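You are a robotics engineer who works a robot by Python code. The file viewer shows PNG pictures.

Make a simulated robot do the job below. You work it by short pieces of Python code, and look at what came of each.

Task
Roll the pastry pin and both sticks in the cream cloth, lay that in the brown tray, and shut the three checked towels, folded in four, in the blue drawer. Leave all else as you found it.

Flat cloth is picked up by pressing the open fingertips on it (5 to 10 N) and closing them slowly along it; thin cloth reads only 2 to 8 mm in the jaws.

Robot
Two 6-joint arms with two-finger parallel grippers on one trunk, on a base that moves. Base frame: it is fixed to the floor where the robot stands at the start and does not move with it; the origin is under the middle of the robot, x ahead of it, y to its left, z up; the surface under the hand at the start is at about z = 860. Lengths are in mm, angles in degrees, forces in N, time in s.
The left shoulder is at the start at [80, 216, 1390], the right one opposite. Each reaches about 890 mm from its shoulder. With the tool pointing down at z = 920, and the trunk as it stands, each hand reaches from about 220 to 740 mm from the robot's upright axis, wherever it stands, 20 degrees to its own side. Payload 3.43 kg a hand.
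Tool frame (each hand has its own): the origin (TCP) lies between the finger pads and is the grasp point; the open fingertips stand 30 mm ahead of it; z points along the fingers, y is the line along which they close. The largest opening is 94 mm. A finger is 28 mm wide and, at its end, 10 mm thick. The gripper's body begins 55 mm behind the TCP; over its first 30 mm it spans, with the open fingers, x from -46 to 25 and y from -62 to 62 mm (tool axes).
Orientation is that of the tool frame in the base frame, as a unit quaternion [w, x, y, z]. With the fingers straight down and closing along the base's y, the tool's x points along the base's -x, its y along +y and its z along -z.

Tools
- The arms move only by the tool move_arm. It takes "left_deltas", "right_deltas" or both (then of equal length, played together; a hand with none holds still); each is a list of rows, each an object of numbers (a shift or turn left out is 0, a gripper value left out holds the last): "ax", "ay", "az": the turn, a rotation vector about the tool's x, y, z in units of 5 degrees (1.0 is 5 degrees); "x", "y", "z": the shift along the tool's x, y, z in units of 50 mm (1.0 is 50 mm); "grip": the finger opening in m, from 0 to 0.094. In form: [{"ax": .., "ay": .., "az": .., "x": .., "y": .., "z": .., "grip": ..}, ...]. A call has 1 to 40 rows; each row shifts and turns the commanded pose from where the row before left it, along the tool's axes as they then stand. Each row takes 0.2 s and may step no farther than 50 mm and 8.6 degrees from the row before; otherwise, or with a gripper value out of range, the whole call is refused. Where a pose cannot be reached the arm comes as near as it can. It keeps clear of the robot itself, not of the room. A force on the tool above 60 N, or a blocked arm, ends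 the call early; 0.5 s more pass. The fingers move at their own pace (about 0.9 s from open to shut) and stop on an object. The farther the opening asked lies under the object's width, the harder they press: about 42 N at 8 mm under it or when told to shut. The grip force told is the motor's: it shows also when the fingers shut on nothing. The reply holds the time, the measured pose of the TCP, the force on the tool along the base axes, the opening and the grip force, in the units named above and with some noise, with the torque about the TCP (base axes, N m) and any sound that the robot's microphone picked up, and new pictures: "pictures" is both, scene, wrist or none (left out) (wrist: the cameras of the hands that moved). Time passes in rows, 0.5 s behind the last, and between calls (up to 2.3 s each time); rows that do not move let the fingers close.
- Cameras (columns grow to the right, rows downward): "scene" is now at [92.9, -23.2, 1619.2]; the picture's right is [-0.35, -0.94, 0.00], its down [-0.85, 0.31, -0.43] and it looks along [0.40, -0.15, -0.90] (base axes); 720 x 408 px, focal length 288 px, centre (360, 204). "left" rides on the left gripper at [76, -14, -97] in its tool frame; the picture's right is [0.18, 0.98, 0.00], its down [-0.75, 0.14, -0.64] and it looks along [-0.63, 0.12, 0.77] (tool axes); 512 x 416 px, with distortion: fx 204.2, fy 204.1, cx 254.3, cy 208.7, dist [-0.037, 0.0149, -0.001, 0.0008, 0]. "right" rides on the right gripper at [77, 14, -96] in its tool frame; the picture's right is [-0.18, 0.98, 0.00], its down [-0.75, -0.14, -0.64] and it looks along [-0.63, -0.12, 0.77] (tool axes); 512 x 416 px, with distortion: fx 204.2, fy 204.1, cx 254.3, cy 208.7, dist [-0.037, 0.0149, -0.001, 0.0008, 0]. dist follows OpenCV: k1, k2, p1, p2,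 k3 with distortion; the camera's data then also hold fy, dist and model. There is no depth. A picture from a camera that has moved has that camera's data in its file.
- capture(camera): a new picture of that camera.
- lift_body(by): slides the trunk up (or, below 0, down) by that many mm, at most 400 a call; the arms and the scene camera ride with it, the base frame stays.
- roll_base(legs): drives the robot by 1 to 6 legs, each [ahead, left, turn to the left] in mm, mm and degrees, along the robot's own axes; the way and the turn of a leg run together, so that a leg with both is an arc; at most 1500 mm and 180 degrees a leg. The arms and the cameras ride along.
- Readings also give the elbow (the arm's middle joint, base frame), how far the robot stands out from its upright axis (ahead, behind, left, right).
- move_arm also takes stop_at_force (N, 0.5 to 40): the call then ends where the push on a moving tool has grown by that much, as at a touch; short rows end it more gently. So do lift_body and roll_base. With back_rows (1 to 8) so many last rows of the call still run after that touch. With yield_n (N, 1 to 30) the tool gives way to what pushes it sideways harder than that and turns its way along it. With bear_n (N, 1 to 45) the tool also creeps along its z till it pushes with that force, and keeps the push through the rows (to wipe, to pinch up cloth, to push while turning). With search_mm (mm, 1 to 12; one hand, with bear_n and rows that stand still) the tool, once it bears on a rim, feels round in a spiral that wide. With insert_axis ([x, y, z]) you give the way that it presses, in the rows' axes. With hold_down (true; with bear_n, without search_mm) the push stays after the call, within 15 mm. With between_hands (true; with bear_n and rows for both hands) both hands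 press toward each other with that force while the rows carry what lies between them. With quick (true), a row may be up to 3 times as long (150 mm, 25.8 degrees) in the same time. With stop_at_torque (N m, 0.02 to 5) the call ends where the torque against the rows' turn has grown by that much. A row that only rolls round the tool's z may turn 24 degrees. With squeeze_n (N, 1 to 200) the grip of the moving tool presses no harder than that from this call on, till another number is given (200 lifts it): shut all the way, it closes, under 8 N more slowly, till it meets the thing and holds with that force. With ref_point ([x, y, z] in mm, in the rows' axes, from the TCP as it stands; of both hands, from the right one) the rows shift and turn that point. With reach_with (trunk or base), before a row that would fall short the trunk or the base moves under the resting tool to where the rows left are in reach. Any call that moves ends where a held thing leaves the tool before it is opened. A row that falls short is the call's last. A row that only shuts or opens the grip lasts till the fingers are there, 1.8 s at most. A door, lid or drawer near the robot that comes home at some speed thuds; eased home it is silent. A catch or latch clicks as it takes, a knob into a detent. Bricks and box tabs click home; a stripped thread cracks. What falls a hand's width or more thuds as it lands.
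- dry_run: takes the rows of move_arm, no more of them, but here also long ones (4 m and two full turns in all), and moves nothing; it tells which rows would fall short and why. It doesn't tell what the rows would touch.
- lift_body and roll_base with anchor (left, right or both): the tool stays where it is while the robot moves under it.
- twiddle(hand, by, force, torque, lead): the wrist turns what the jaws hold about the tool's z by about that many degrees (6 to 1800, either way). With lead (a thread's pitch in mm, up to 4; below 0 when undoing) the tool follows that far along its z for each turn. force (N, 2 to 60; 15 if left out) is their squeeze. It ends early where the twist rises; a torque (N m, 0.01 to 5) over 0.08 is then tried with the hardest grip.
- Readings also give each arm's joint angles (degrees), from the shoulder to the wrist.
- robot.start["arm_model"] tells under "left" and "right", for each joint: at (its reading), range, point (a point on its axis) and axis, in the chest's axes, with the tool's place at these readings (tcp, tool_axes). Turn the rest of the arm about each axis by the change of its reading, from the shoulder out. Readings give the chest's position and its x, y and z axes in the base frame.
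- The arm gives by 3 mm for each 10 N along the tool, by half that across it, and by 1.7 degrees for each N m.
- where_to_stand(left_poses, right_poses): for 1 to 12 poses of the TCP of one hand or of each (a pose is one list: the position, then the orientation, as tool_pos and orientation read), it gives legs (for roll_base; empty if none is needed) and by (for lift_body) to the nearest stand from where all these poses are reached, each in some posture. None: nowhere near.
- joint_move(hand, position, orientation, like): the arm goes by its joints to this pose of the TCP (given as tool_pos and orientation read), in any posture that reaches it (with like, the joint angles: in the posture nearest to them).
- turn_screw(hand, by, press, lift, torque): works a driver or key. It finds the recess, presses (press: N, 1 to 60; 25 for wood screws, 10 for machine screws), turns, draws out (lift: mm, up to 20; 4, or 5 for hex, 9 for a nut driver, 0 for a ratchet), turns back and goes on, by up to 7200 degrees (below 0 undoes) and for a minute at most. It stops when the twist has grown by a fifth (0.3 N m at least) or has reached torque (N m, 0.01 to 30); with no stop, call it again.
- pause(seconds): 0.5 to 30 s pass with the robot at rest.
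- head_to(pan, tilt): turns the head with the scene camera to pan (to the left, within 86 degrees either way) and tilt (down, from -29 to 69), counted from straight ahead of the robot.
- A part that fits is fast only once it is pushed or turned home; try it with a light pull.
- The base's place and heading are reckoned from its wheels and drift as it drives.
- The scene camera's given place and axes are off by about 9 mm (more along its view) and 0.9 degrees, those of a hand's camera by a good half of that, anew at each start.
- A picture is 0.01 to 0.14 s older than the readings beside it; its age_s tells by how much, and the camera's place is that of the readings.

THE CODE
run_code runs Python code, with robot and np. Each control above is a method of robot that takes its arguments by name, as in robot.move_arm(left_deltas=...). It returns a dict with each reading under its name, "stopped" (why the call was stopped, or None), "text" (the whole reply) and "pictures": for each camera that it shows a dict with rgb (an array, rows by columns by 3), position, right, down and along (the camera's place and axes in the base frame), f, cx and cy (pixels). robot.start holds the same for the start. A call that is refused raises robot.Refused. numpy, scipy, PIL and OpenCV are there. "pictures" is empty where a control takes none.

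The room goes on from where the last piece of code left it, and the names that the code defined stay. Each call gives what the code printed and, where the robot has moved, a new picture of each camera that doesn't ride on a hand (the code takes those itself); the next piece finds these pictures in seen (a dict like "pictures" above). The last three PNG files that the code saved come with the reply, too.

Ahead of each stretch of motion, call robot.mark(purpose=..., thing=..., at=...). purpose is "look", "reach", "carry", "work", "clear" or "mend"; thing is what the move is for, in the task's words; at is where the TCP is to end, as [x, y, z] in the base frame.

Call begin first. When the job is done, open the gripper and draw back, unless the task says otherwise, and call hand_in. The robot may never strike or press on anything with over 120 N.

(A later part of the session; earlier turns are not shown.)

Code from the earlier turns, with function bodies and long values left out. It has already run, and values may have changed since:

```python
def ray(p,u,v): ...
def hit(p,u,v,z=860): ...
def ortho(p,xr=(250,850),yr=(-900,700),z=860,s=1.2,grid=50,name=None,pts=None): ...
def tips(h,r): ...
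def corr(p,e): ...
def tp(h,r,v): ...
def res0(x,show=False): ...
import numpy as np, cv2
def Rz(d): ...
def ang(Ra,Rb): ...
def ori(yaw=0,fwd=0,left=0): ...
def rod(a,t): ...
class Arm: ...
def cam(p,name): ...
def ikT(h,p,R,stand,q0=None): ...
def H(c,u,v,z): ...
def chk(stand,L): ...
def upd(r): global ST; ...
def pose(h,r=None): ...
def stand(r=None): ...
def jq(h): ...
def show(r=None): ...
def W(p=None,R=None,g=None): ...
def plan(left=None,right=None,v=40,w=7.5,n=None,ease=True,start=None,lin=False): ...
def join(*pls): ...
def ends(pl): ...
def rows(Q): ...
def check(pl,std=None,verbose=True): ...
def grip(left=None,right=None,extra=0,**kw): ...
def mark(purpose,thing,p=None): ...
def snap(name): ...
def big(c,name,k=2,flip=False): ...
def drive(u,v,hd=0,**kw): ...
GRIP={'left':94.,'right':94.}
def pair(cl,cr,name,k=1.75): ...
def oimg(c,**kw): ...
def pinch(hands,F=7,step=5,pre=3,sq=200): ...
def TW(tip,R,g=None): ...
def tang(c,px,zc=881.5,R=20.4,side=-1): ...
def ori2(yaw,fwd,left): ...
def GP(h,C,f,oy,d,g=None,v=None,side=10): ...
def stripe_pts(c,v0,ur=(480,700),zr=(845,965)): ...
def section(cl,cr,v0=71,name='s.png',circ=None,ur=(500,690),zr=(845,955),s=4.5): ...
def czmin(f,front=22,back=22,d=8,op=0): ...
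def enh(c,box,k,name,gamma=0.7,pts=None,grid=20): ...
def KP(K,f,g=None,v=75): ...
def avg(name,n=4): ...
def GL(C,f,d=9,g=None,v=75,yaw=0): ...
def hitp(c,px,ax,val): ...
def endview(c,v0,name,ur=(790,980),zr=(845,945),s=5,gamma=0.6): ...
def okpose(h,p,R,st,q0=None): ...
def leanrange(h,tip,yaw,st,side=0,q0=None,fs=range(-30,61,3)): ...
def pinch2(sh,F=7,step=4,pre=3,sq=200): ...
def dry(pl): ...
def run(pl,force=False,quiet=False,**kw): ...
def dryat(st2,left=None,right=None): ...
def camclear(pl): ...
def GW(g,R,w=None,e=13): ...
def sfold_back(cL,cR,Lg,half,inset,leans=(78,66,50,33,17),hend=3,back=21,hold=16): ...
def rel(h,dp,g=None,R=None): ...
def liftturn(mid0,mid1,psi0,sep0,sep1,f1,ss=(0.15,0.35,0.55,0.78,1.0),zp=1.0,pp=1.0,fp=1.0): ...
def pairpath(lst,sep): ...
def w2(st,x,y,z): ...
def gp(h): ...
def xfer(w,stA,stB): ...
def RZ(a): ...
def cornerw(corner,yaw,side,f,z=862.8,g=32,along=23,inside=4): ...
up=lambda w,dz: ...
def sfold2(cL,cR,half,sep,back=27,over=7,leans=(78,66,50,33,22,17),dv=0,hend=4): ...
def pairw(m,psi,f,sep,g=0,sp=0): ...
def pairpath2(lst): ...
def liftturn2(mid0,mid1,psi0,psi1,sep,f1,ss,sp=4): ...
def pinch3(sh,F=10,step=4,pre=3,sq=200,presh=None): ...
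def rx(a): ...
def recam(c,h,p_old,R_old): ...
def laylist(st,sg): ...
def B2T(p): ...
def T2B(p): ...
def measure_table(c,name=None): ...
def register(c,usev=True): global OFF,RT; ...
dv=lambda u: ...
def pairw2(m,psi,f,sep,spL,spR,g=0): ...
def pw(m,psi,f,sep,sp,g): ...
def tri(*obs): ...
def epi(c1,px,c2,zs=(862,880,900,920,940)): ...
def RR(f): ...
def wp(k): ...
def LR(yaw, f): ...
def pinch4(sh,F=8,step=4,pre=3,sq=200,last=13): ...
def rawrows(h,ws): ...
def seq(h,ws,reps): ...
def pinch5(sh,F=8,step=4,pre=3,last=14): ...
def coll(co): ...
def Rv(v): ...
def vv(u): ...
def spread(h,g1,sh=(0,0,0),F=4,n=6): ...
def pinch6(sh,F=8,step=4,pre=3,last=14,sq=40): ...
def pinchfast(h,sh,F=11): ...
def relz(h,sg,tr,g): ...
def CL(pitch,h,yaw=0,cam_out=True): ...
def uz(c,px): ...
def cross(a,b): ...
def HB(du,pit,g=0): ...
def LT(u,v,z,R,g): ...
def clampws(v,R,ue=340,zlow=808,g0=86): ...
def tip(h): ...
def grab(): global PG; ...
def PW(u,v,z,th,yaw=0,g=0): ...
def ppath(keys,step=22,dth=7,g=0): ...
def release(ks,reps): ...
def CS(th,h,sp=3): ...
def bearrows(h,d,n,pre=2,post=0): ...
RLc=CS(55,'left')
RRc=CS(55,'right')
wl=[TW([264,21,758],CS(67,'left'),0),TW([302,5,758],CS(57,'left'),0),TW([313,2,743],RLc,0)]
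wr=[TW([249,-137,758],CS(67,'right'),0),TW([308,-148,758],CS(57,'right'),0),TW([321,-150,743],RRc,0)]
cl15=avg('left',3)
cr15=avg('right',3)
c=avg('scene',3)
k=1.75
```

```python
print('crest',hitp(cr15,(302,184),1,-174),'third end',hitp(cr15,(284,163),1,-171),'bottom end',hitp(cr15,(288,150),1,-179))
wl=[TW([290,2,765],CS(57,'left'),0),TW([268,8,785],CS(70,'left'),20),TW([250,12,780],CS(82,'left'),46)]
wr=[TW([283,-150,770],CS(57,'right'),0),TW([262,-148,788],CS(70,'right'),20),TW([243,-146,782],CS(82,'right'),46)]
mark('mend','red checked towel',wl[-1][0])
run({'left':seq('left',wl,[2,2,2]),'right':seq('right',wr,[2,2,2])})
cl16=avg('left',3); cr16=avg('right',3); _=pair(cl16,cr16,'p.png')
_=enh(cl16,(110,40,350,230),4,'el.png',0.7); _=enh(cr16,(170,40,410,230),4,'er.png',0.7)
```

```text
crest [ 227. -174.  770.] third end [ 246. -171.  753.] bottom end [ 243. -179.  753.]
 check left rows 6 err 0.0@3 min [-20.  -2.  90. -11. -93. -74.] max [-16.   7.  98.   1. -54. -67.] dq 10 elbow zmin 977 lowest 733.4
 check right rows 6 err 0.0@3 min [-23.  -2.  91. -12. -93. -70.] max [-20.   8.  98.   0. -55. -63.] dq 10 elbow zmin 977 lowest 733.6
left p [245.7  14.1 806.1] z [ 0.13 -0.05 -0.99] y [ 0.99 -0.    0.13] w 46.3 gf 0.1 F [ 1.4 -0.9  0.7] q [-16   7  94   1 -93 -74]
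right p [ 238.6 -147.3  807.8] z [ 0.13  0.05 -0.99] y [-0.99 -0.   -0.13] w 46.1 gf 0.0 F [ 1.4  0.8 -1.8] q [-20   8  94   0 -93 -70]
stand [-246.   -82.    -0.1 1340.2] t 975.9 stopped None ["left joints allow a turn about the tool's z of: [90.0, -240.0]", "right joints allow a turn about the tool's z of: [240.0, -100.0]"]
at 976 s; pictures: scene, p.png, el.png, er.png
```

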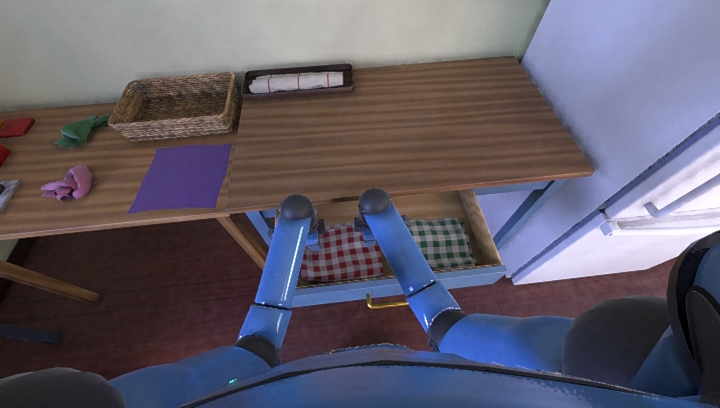

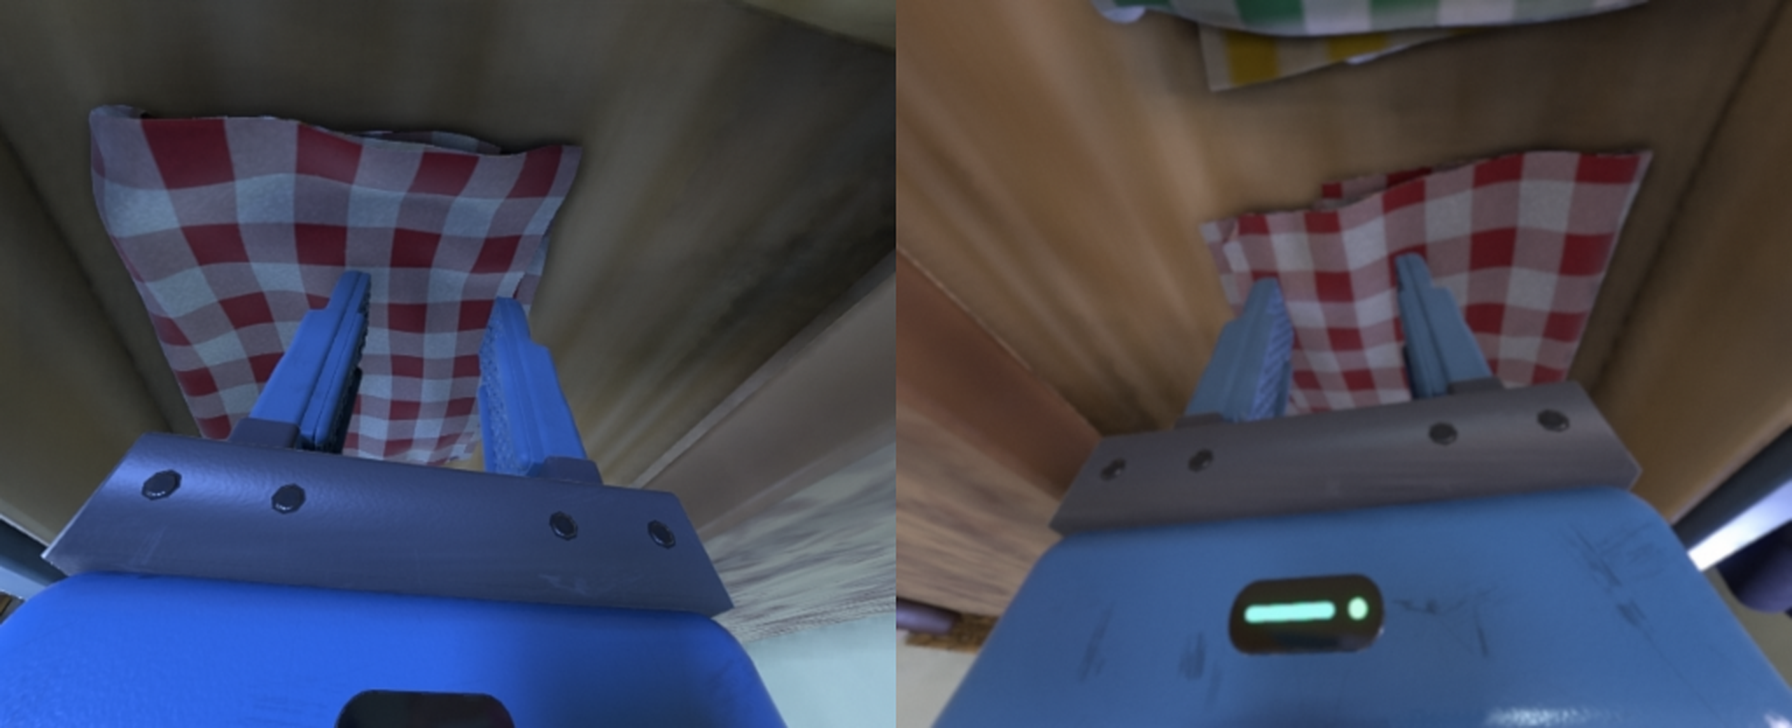

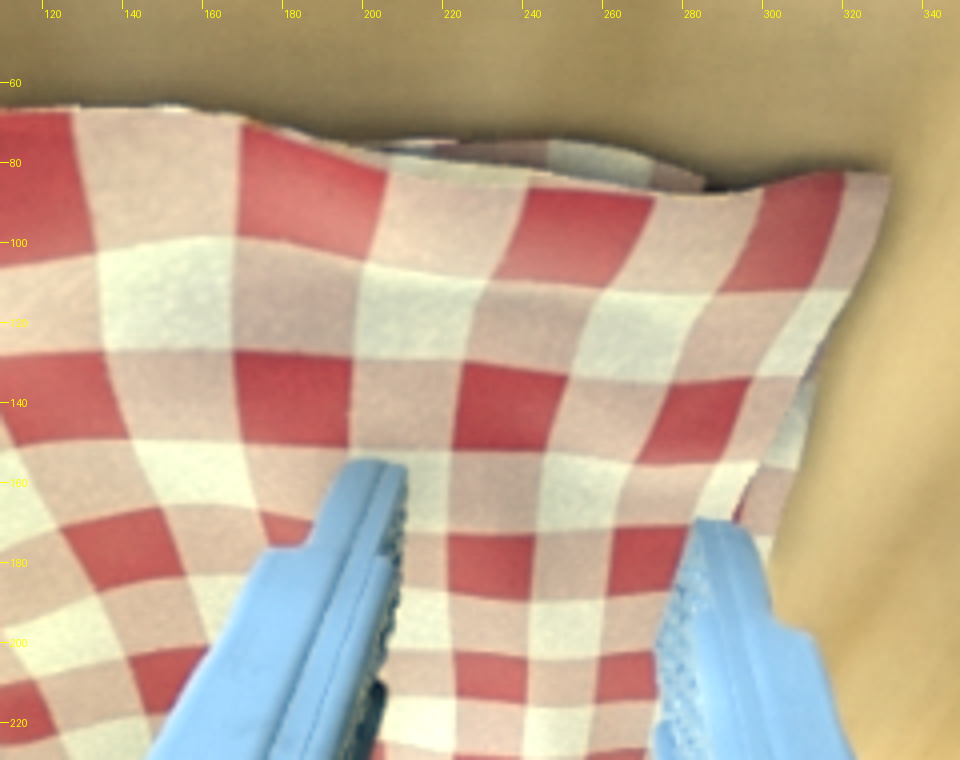

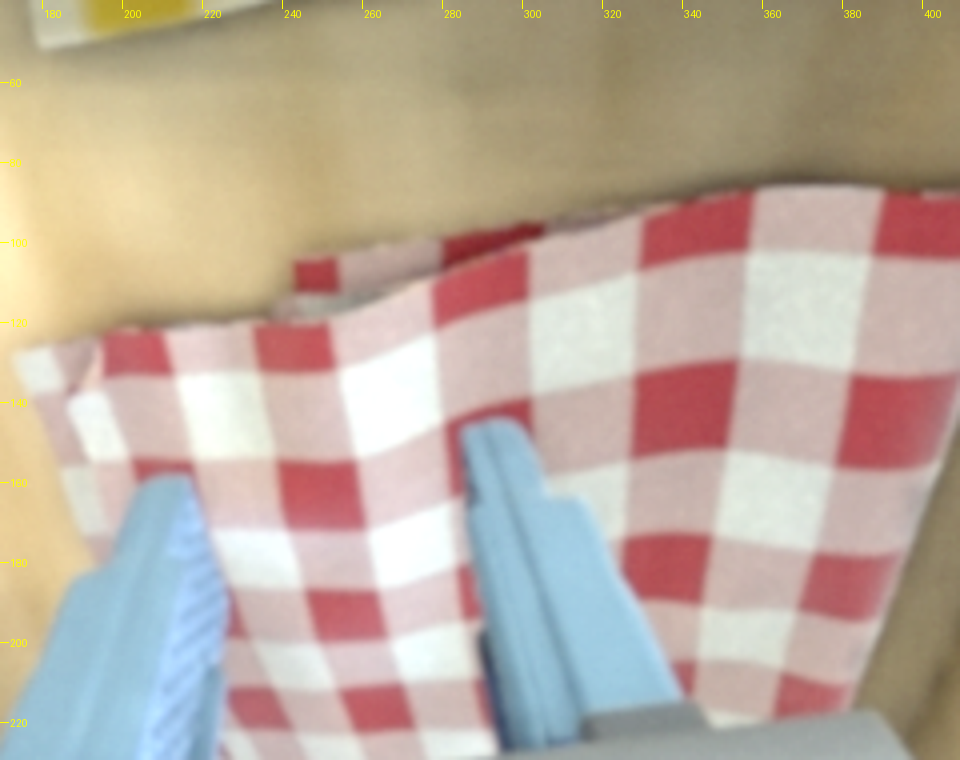

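```python
p,R=pose('left')[:2]
def totool(c,px,h,zt=None,xt=None):
    p,R=pose(h)[:2]; o=R.T@(c['position']-p); d=R.T@ray(c,*px)
    t=(zt-o[2])/d[2] if zt is not None else (xt-o[0])/d[0]
    return (o+t*d).round(1)
k=1.75
for px in ((143,434),(675,490)): print('rail front corner z=-55',totool(cl16,(px[0]/k,px[1]/k),'left',zt=-55))
for px in ((45,555),(733,605)): print('rail rear corner x=25',totool(cl16,(px[0]/k,px[1]/k),'left',xt=25), 'x=16',totool(cl16,(px[0]/k,px[1]/k),'left',xt=16))
for px in ((0,630),(780,725),(90,575),(720,620)): print('housing x=25',totool(cl16,(px[0]/k,px[1]/k),'left',xt=25))
print('tip',totool(cl16,(355/k,271/k),'left',zt=30),totool(cl16,(505/k,297/k),'left',zt=30))
print('R bottom',hit(cr16,243,105,733).round(0),'third',hit(cr16,237,118,734).round(0),'top',hit(cr16,194,123,738).round(0),'second',hit(cr16,173,128,734).round(0),'spine',hit(cr16,(1651-896)/k,152/k,737).round(0))
print('L bottom',hit(cl16,286,85,735).round(0),'top',hit(cl16,332,84,736).round(0))
_=ortho(cr16,(110,350),(-200,-40),z=737,s=4,grid=10,name='o1.png')
_=ortho(cl16,(110,350),(-70,90),z=738,s=4,grid=10,name='o2.png')
```

```text
rail front corner z=-55 [ 22.9 -45.6 -55. ]
rail front corner z=-55 [ 24.2  44.8 -55. ]
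rail rear corner x=25 [ 25.  -43.8 -73.5] x=16 [ 16.  -50.4 -70.6]
rail rear corner x=25 [ 25.   43.3 -73.6] x=16 [ 16.   52.7 -70.7]
housing x=25 [ 25.  -42.2 -80.1]
housing x=25 [ 25.   40.8 -85.3]
housing x=25 [ 25.  -38.1 -75.2]
housing x=25 [ 25.   40.  -75.5]
tip [ 12.8 -28.9  30. ] [12.8 27.1 30. ]
R bottom [ 250. -178.  733.] third [ 257. -169.  734.] top [ 293. -172.  738.] second [ 316. -169.  734.] spine [ 121. -173.  737.]
L bottom [274.  65. 735.] top [306.  71. 736.]
at 976 s; pictures: o1.png, o2.png
```

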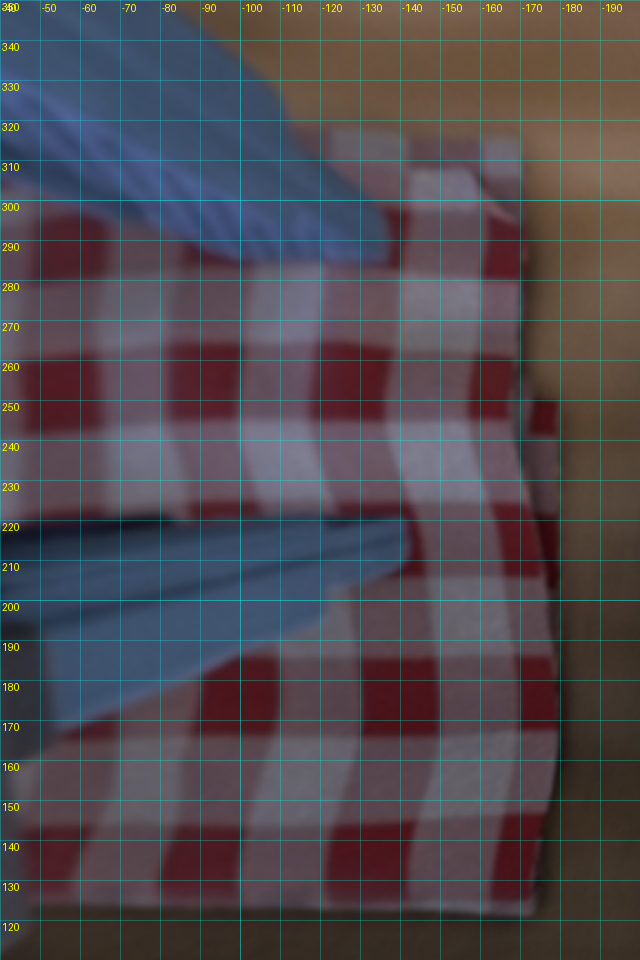

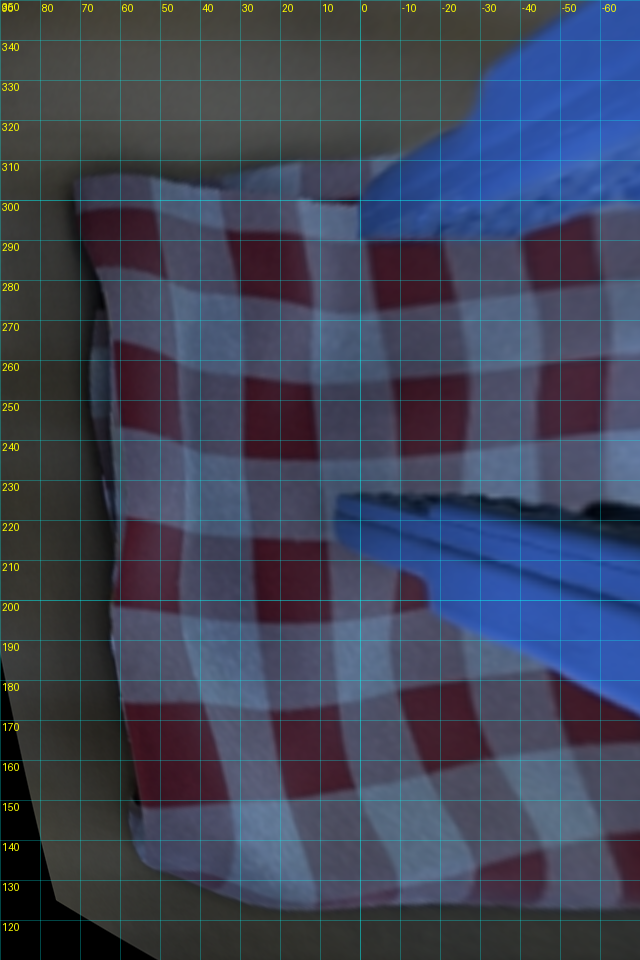

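```python
RLc=CS(94,'left',2); RRc=CS(93.5,'right',2)
wl=[TW([276,26,756],CS(91,'left',2),30),TW([281,28,741],RLc,30)]
wr=[TW([271,-143,756],CS(91,'right',2),46),TW([277,-143,741],RRc,46)]
mark('mend','red checked towel',wl[-1][0])
run({'left':seq('left',wl,[3,2]),'right':seq('right',wr,[3,2])})
r=run({'left':seq('left',[TW([281,28,731.3],RLc,30)],[3]),'right':seq('right',[TW([277,-143,731.8],RRc,46)],[3])},stop_at_force=14); print(tip('left'),tip('right'))
print([l for l in ST['text'].split('\n') if 'moment' in l])
cl17=avg('left',3); cr17=avg('right',3); _=pair(cl17,cr17,'p.png')
```

```text
check left rows 5 err 0.0@3 min [-16.   7.  71.   1. -95. -78.] max [-12.  19.  94.   3. -93. -74.] dq 6 elbow zmin 985 lowest 738.8
 check right rows 5 err 0.0@3 min [-20.   8.  69.   0. -94. -72.] max [-18.  21.  93.   3. -92. -70.] dq 6 elbow zmin 986 lowest 738.5
left p [282.5  28.7 771.3] z [-0.07 -0.03 -1.  ] y [ 1.   -0.   -0.07] w 30.2 gf 0.0 F [-0.1  0.4  0.9] q [-12  19  71   3 -94 -78]
right p [ 277.8 -144.8  771.1] z [-0.06  0.03 -1.  ] y [-1.   -0.    0.06] w 46.1 gf 0.0 F [ 0.9  1.  -0.4] q [-18  21  69   3 -92 -72]
stand [-246.5  -82.1   -0.1 1340.2] t 977.5 stopped None ["left joints allow a turn about the tool's z of: [90.0, -250.0]", "right joints allow a turn about the tool's z of: [240.0, -100.0]"]
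 check left rows 3 err 0.0@3 min [-12.  19.  68.   3. -94. -78.] max [-12.  20.  71.   3. -92. -78.] dq 1 elbow zmin 1011 lowest 729.1
 check right rows 3 err 0.0@3 min [-18.  21.  67.   3. -92. -72.] max [-18.  21.  69.   3. -90. -72.] dq 1 elbow zmin 1014 lowest 729.3
left p [283.1  28.6 765.8] z [-0.07 -0.04 -1.  ] y [ 1.    0.   -0.07] w 30.0 gf 0.0 F [-2.   2.   8.7] q [-12  20  69   3 -92 -78]
right p [ 279.3 -143.9  766.4] z [-0.05  0.04 -1.  ] y [-1.    0.    0.05] w 46.1 gf 0.0 F [ 0.4 -0.3  9.8] q [-18  21  67   3 -91 -72]
stand [-249.   -82.3   -0.1 1340.6] t 978.4 stopped None ["left joints allow a turn about the tool's z of: [90.0, -250.0]", "right joints allow a turn about the tool's z of: [240.0, -100.0]"]
[281.12124099  27.50923502 735.88603549] [ 277.71043883 -142.79102889  736.46438142]
['left_moment: [0.1, -0.04, 0.11]', 'right_moment: [-0.15, 0.11, 0.1]']
at 978 s; pictures: scene, p.png
```

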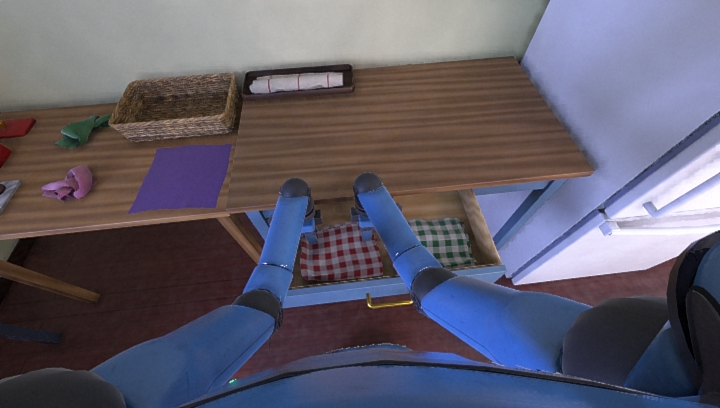

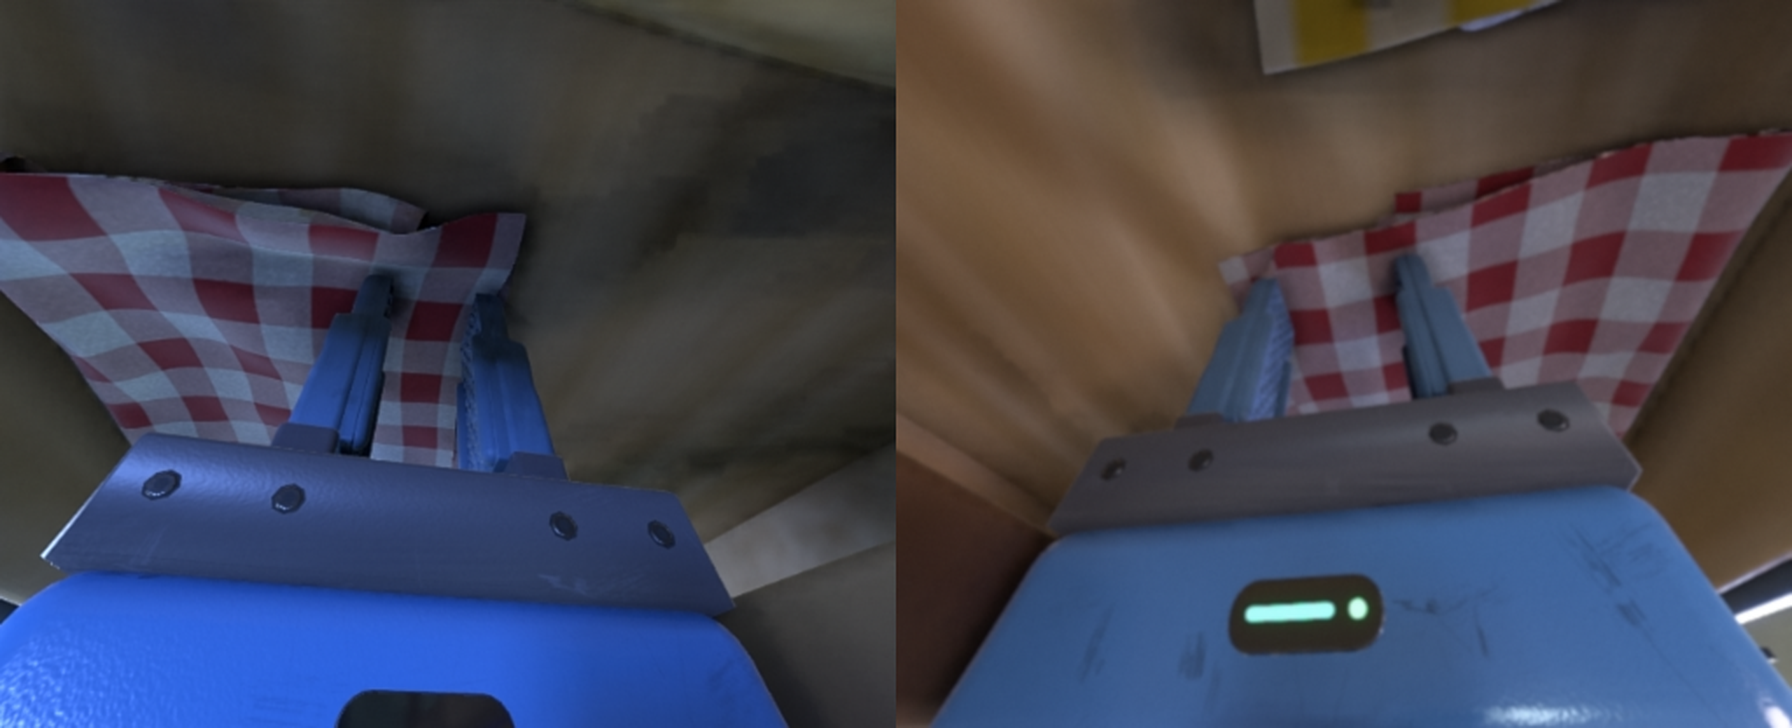

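```python
def sweeprows(h,g0,g1,n,pad):
    R=pose(h)[1]; dd=R.T@np.array([-(g0-g1)/2/n,0,0])/50
    gs=np.linspace(g0,g1,n+1)[1:]
    rws=[{'x':0.0}]*pad
    for i,g in enumerate(gs):
        r_={'grip':float(g)/1000}
        if i>0: r_.update(x=float(dd[0]),y=float(dd[1]),z=float(dd[2]))
        rws.append(r_)
    rws.append({'grip':0.0,'x':float(dd[0]),'y':float(dd[1]),'z':float(dd[2])})
    rws.append({'x':float(dd[0]*1.5),'y':float(dd[1]*1.5),'z':float(dd[2]*1.5)})
    return rws+[{'x':0.0}]*2
mark('mend','red checked towel',pose('left')[0]+[-11,0,0])
r=upd(robot.move_arm(left_deltas=sweeprows('left',30,14,4,4),right_deltas=sweeprows('right',46,14,8,0))); GRIP['left']=0; GRIP['right']=0
show(); print(tip('left'),tip('right'))
cl17=avg('left',3); cr17=avg('right',3)
_=enh(cl17,(160,90,330,230),6,'el.png',0.7); _=enh(cr17,(175,80,345,220),6,'er.png',0.7)
```

```text
left p [274.1  29.  764.9] z [-0.07 -0.04 -1.  ] y [ 1.    0.   -0.07] w 0.0 gf 32.1 F [2.8 0.8 5.6] q [-12  18  72   3 -93 -78]
right p [ 262.5 -143.2  766.2] z [-0.06  0.04 -1.  ] y [-1.    0.    0.06] w 10.3 gf 36.3 F [4.  1.8 8.3] q [-18  18  72   3 -92 -71]
stand [-247.2  -82.1   -0.1 1340.3] t 981.4 stopped None ["left joints allow a turn about the tool's z of: [90.0, -250.0]", "right joints allow a turn about the tool's z of: [240.0, -100.0]"]
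[271.9781929   27.93912201 734.99256696] [ 260.70775861 -142.06635727  736.27422163]
at 981 s; pictures: scene, el.png, er.png
```

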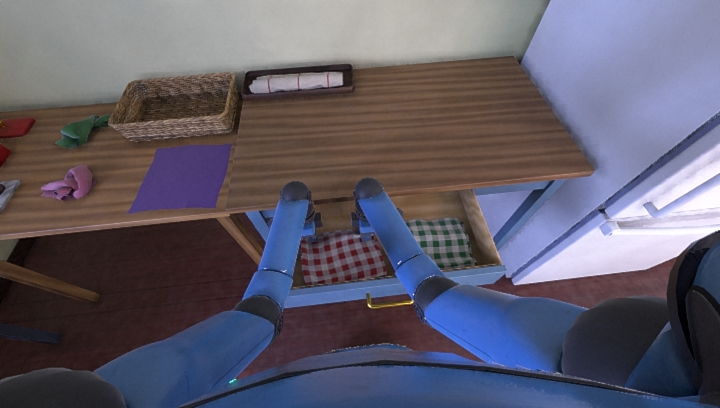

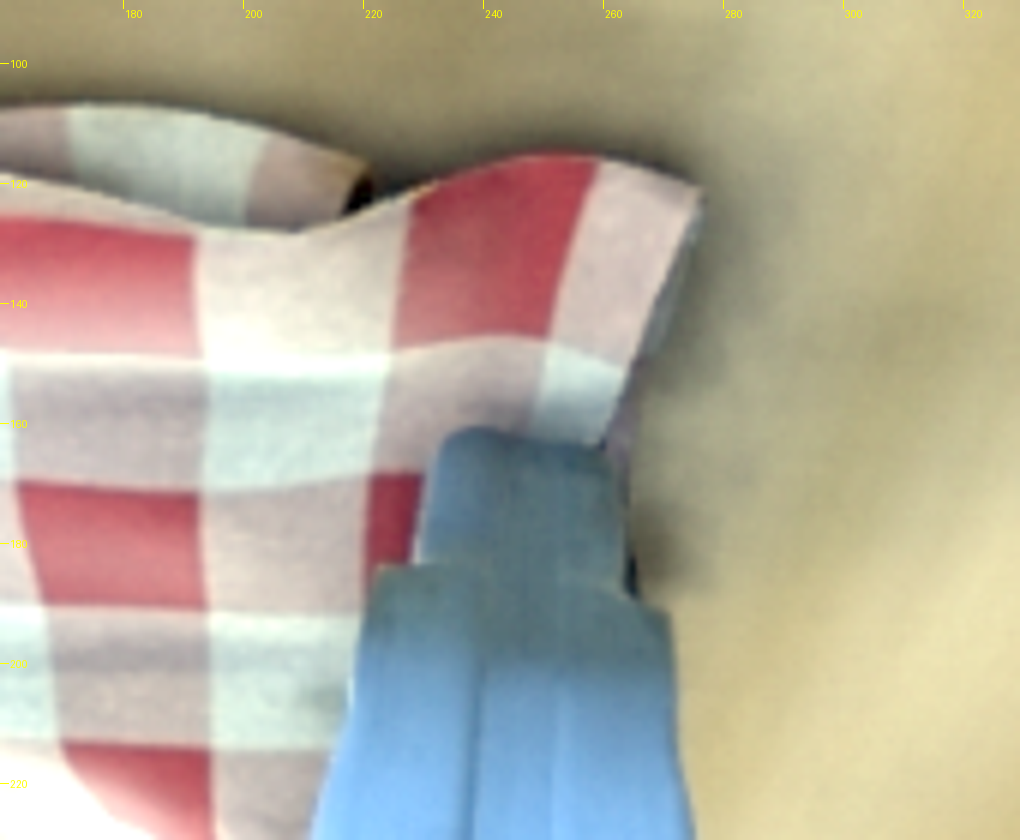

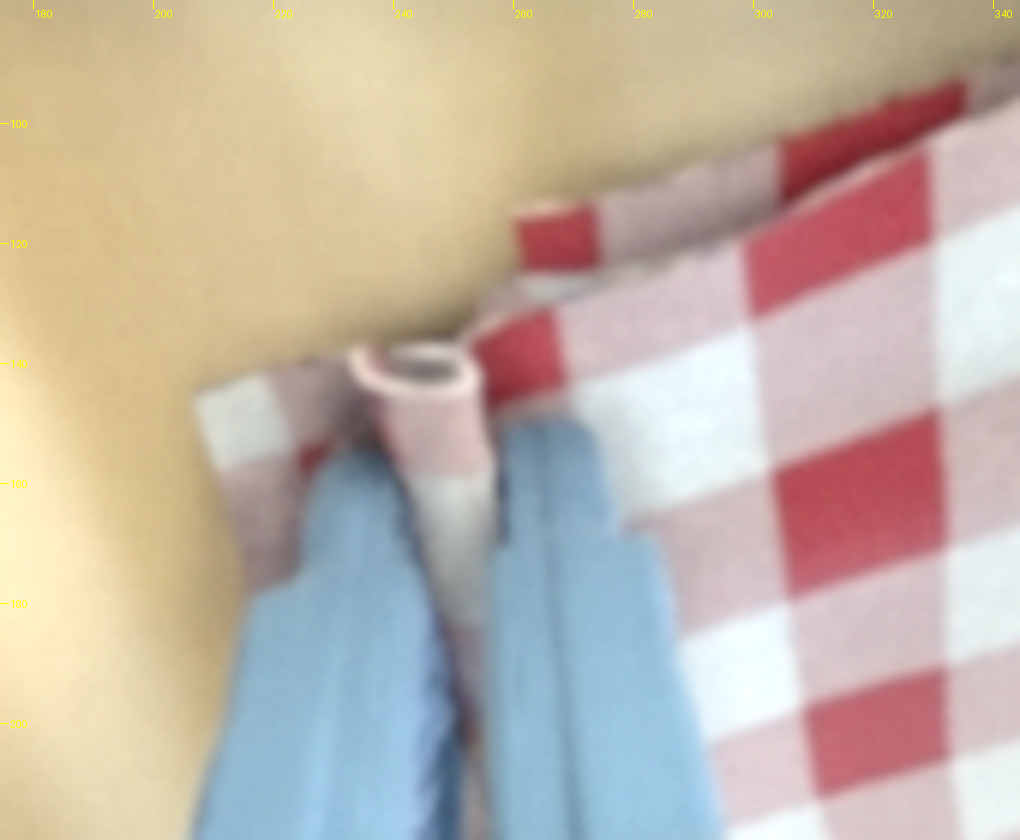

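```python
print('L top corner',hit(cl17,276,121,736).round(0),'lower corner',hit(cl17,221,118,737).round(0),'hem at finger',hit(cl17,259,163,735).round(0))
t0=tip('left'); R0l=pose('left')[1]
RLv=ori(0,0)
mark('mend','red checked towel',[273,35,765])
ws=[TW(t0+[0,0,18],R0l,14),TW([273,35,752],RLv,46)]
pl=plan(left=ws,v=20,w=8.3); print(len(pl['left']))
run(pl)
cl18=avg('left',3); _=enh(cl18,(130,60,370,240),5,'el.png',0.7)
_=ortho(cl18,(200,330),(-60,100),z=737,s=5,grid=10,name='o2.png')
```

```text
L top corner [283.  70. 736.] lower corner [253.  66. 737.] hem at finger [279.  42. 735.]
23
 check left rows 22 err 0.2@2 min [-13.  15.  71.   0. -97. -78.] max [-12.  18.  79.   3. -93.  13.] dq 8 elbow zmin 1001 lowest 733.8
left p [270.4  35.4 778.4] z [-0.01 -0.   -1.  ] y [-0.  1. -0.] w 45.6 gf 0.0 F [ 1.8 -0.6  1. ] q [-12  15  79   0 -94  13]
right p [ 262.6 -143.2  766.2] z [-0.06  0.04 -1.  ] y [-1.    0.    0.06] w 10.3 gf 36.3 F [3.6 1.9 8.6] q [-18  18  72   3 -93 -71]
stand [-246.9  -82.    -0.1 1340.3] t 986.2 stopped None ["left joints allow a turn about the tool's z of: [180.0, -160.0]"]
at 986 s; pictures: scene, el.png, o2.png
```

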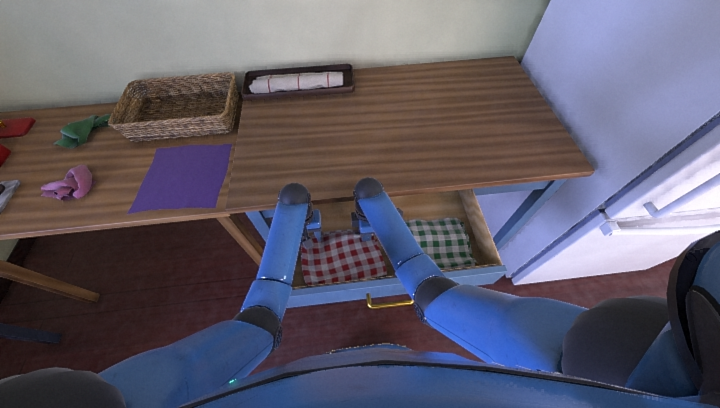

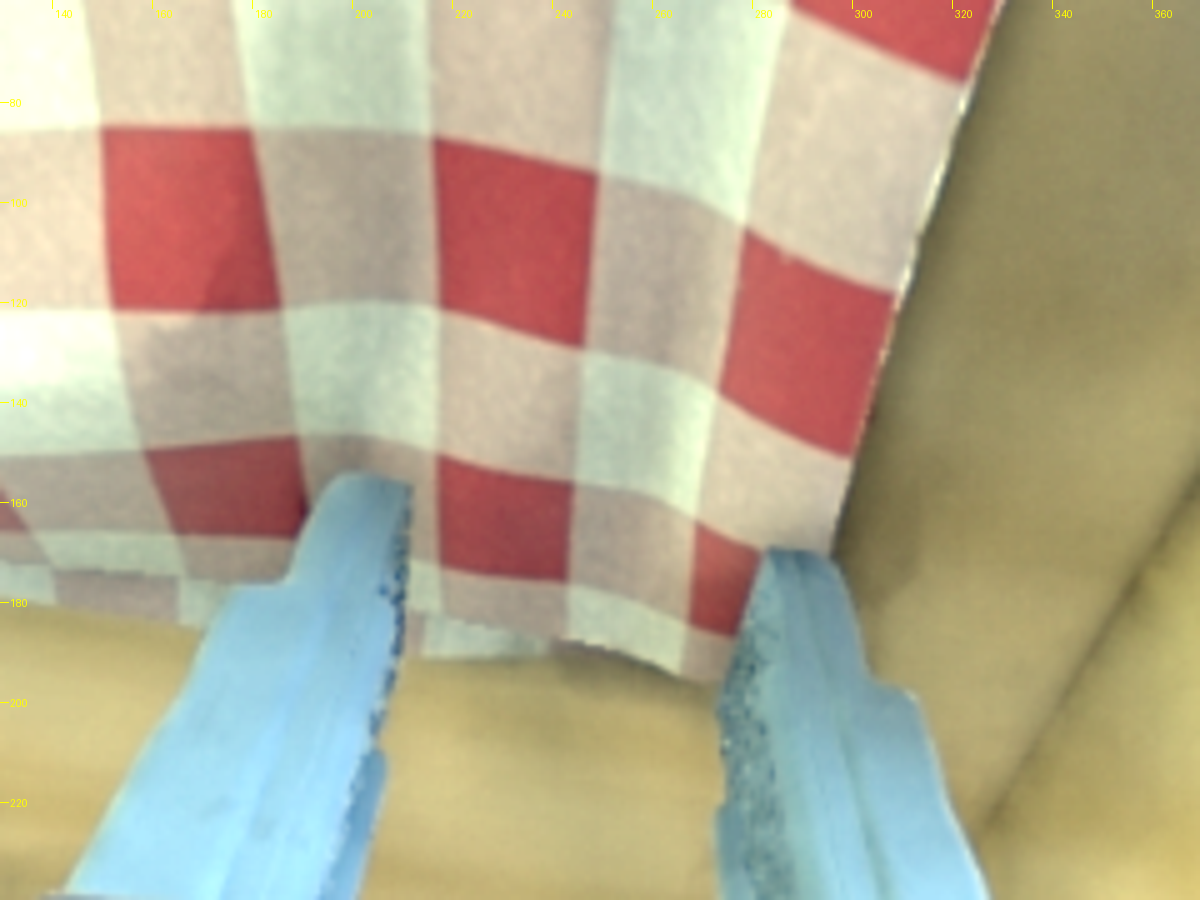

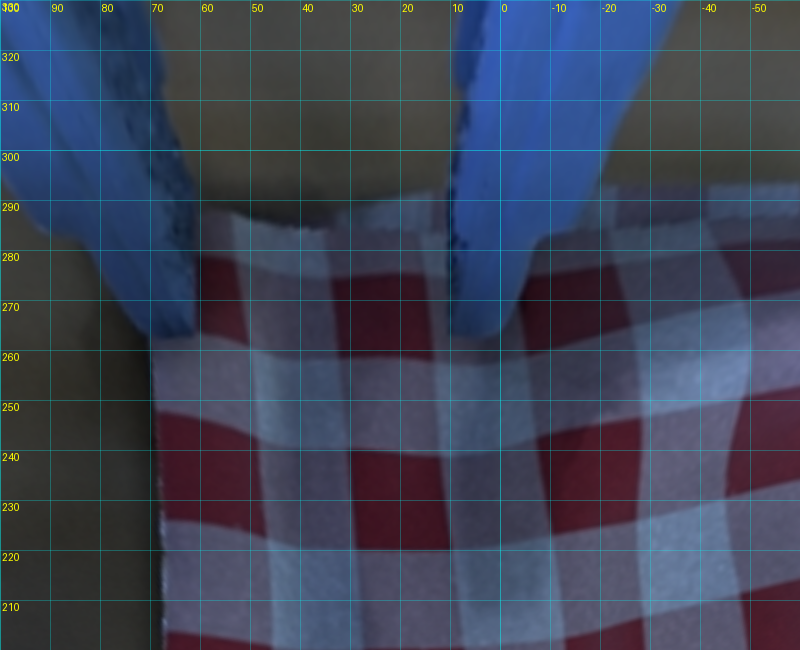

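```python
mark('mend','red checked towel',[271,24,763])
r=run({'left':seq('left',[TW([271,34,738],RLv,46),TW([271,34,729.3],RLv,46)],[1,3])},stop_at_force=14); print(tip('left'))
def sweeprows2(h,g0,g1,n,sh):
    R=pose(h)[1]; dd=R.T@np.array(sh,float)/(n+1.5)/50
    gs=np.linspace(g0,g1,n+1)[1:]; rws=[]
    for i,g in enumerate(gs):
        r_={'grip':float(g)/1000}
        if i>0: r_.update(x=float(dd[0]),y=float(dd[1]),z=float(dd[2]))
        rws.append(r_)
    rws.append({'grip':0.0,'x':float(dd[0]),'y':float(dd[1]),'z':float(dd[2])})
    rws.append({'x':float(dd[0]*1.5),'y':float(dd[1]*1.5),'z':float(dd[2]*1.5)})
    return rws+[{'x':0.0}]*2
r=upd(robot.move_arm(left_deltas=sweeprows2('left',46,14,8,[0,-12,0]))); GRIP['left']=0
show(); print(tip('left'))
cl18=avg('left',3); _=enh(cl18,(130,60,370,240),5,'el.png',0.7)
```

```text
check left rows 4 err 0.2@1 min [-13.  15.  75.  -0. -94.  13.] max [-13.  15.  79.   0. -90.  13.] dq 2 elbow zmin 1000 lowest 729.3
left p [271.2  33.8 764.8] z [ 0.   -0.01 -1.  ] y [-0.    1.   -0.01] w 45.6 gf 0.1 F [-0.2  1.5 13.9] q [-13  15  76   0 -91  13]
right p [ 261.7 -143.1  766.3] z [-0.06  0.04 -1.  ] y [-1.    0.    0.06] w 10.3 gf 36.6 F [3.8 1.8 7. ] q [-18  18  72   3 -92 -71]
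stand [-248.4  -82.    -0.  1340.5] t 987.5 stopped None ["left joints allow a turn about the tool's z of: [180.0, -160.0]"]
[271.33543742  33.59304298 734.8007803 ]
left p [272.   21.7 765.1] z [ 0.01 -0.   -1.  ] y [ 0.  1. -0.] w 4.3 gf 42.2 F [-1.4  1.  12. ] q [-14  16  75   0 -90  14]
right p [ 261.7 -143.   766.3] z [-0.06  0.04 -1.  ] y [-1.    0.    0.06] w 10.3 gf 36.1 F [3.3 2.6 7.6] q [-18  18  72   3 -92 -71]
stand [-248.1  -82.    -0.1 1340.3] t 990.9 stopped None ["left joints allow a turn about the tool's z of: [180.0, -150.0]"]
[272.2843099   21.56455066 735.10174085]
at 991 s; pictures: scene, el.png
```

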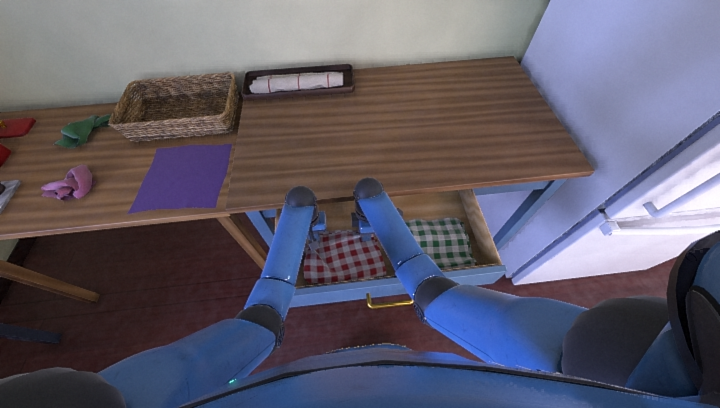

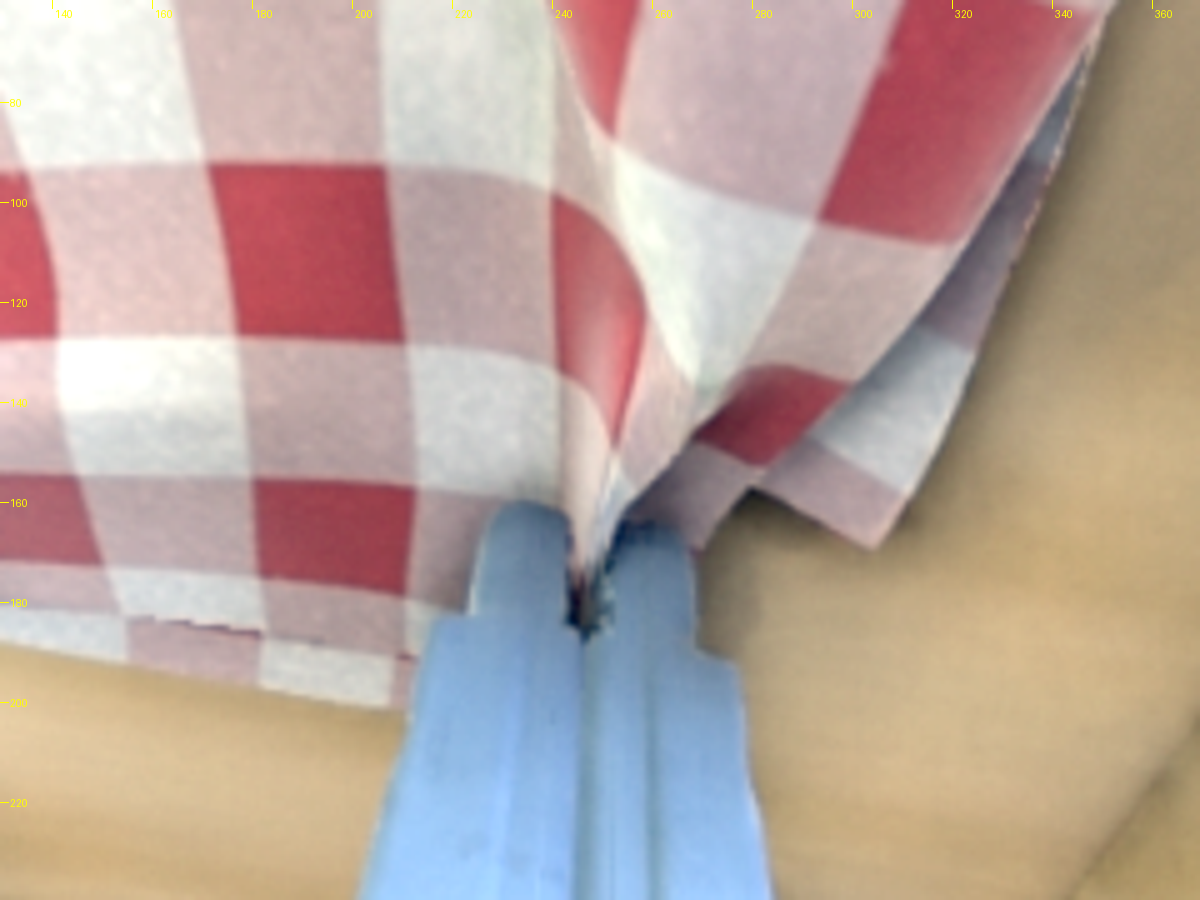

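```python
vl=tip('left')[1]; vr=tip('right')[1]
def HL(u,z,f,v=None,g=0): return TW([u,vl if v is None else v,z],ori(0,f),g)
def HR(u,z,f,v=None,g=0): return TW([u,vr if v is None else v,z],CS(93.5-f,'right',2),g)
wl=[HL(270,750,1),HL(260,785,5),HL(226,828,11),HL(176,860,17),HL(140,862,20)]
wr=[HR(260,751,1),HR(250,783,6),HR(215,823,13),HR(162,850,19),HR(124,850,22)]
mark('mend','red checked towel',wl[-1][0])
run({'left':seq('left',wl,[2,2,3,3,3]),'right':seq('right',wr,[2,2,3,3,3])})
cl19=avg('left',3); cr19=avg('right',3); _=pair(cl19,cr19,'p.png')
c=avg('scene',3); _=enh(c,(270,215,410,315),8,'e.png',0.8,grid=10)
```

```text
check left rows 13 err 0.1@1 min [ -26.  -14.   75.   -9. -101.   14.] max [-14.  16. 129.   0. -90.  24.] dq 6 elbow zmin 976 lowest 734.9
 check right rows 13 err 0.1@1 min [ -34.  -12.   72.   -9. -100.  -71.] max [-18.  18. 126.   3. -93. -59.] dq 7 elbow zmin 976 lowest 735.3
left p [129.1  21.1 885.5] z [ 0.34  0.   -0.94] y [0.   1.   0.01] w 4.3 gf 42.3 F [ 1.2 -0.7 -1.9] q [-26 -14 128  -9 -97  24]
right p [ 113.8 -143.3  874.8] z [ 0.31  0.03 -0.95] y [-0.95  0.   -0.31] w 10.3 gf 35.9 F [ 0.7  0.6 -2.3] q [-34 -13 126  -9 -97 -58]
stand [-247.   -82.2   -0.1 1340.2] t 994.0 stopped None ["left joints allow a turn about the tool's z of: [190.0, -140.0]", "right joints allow a turn about the tool's z of: [230.0, -110.0]"]
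at 994 s; pictures: scene, p.png, e.png
```

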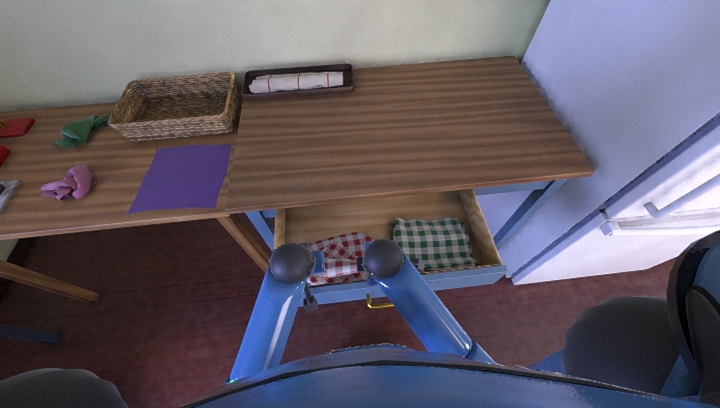

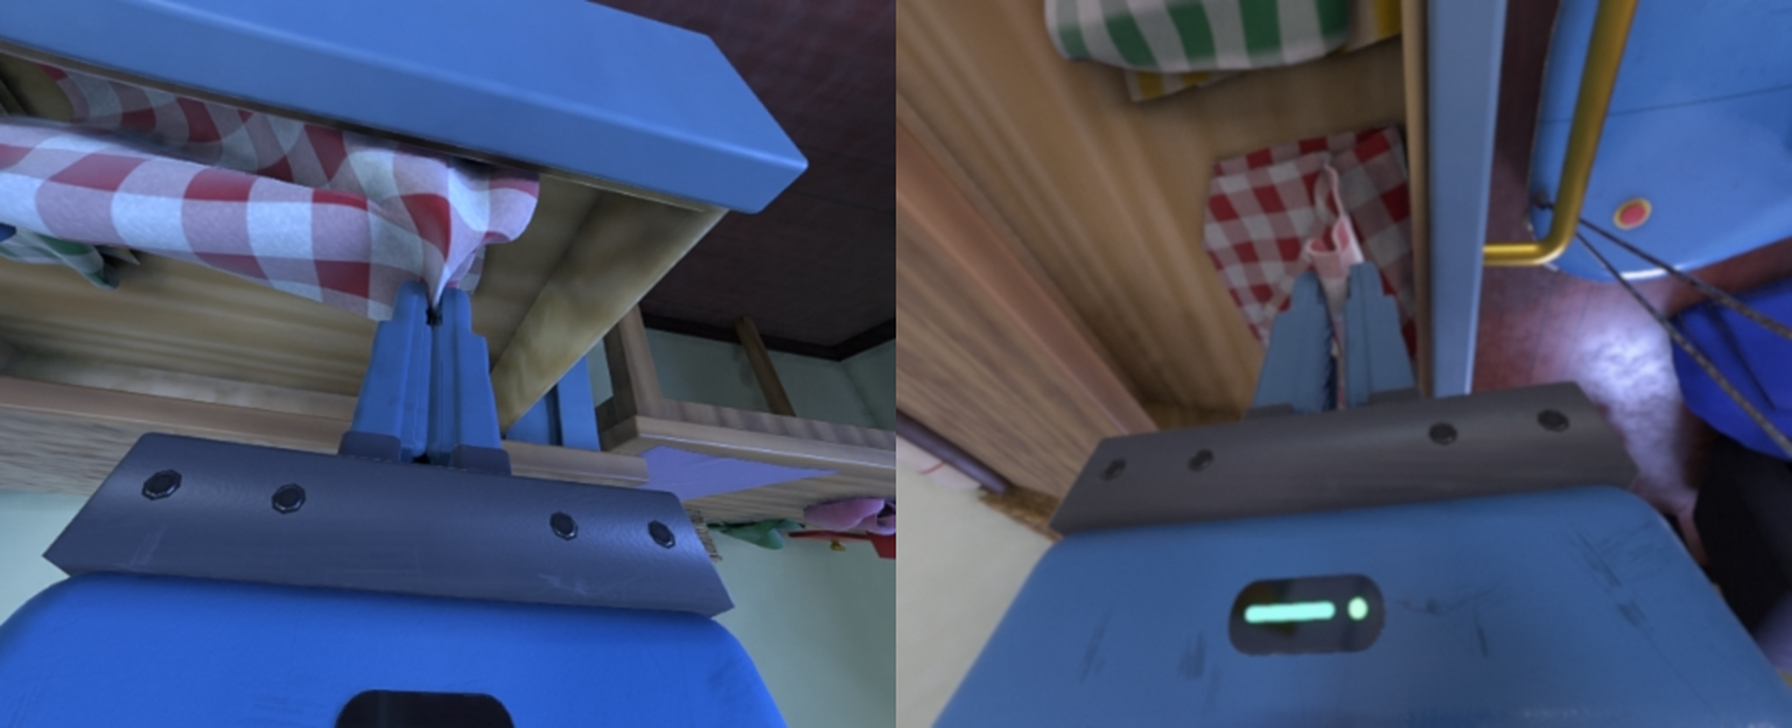

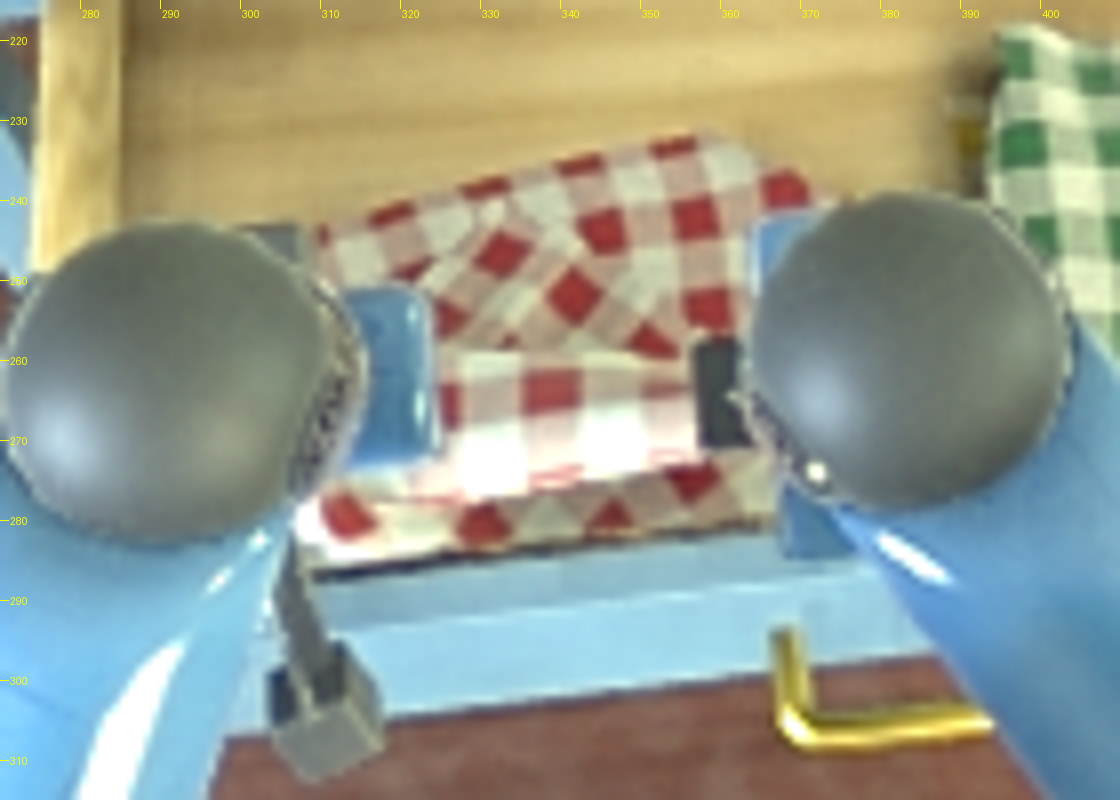

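```python
cr19=avg('right',8); cl19=avg('left',6); c=avg('scene',8)
_=enh(cr19,(165,55,315,235),7,'er.png',0.65); _=enh(cl19,(0,10,330,200),4,'el.png',0.7)
_=ortho(c,(90,310),(-210,90),z=737,s=4,grid=20,name='o1.png')
```

```text
at 994 s; pictures: er.png, el.png, o1.png
```

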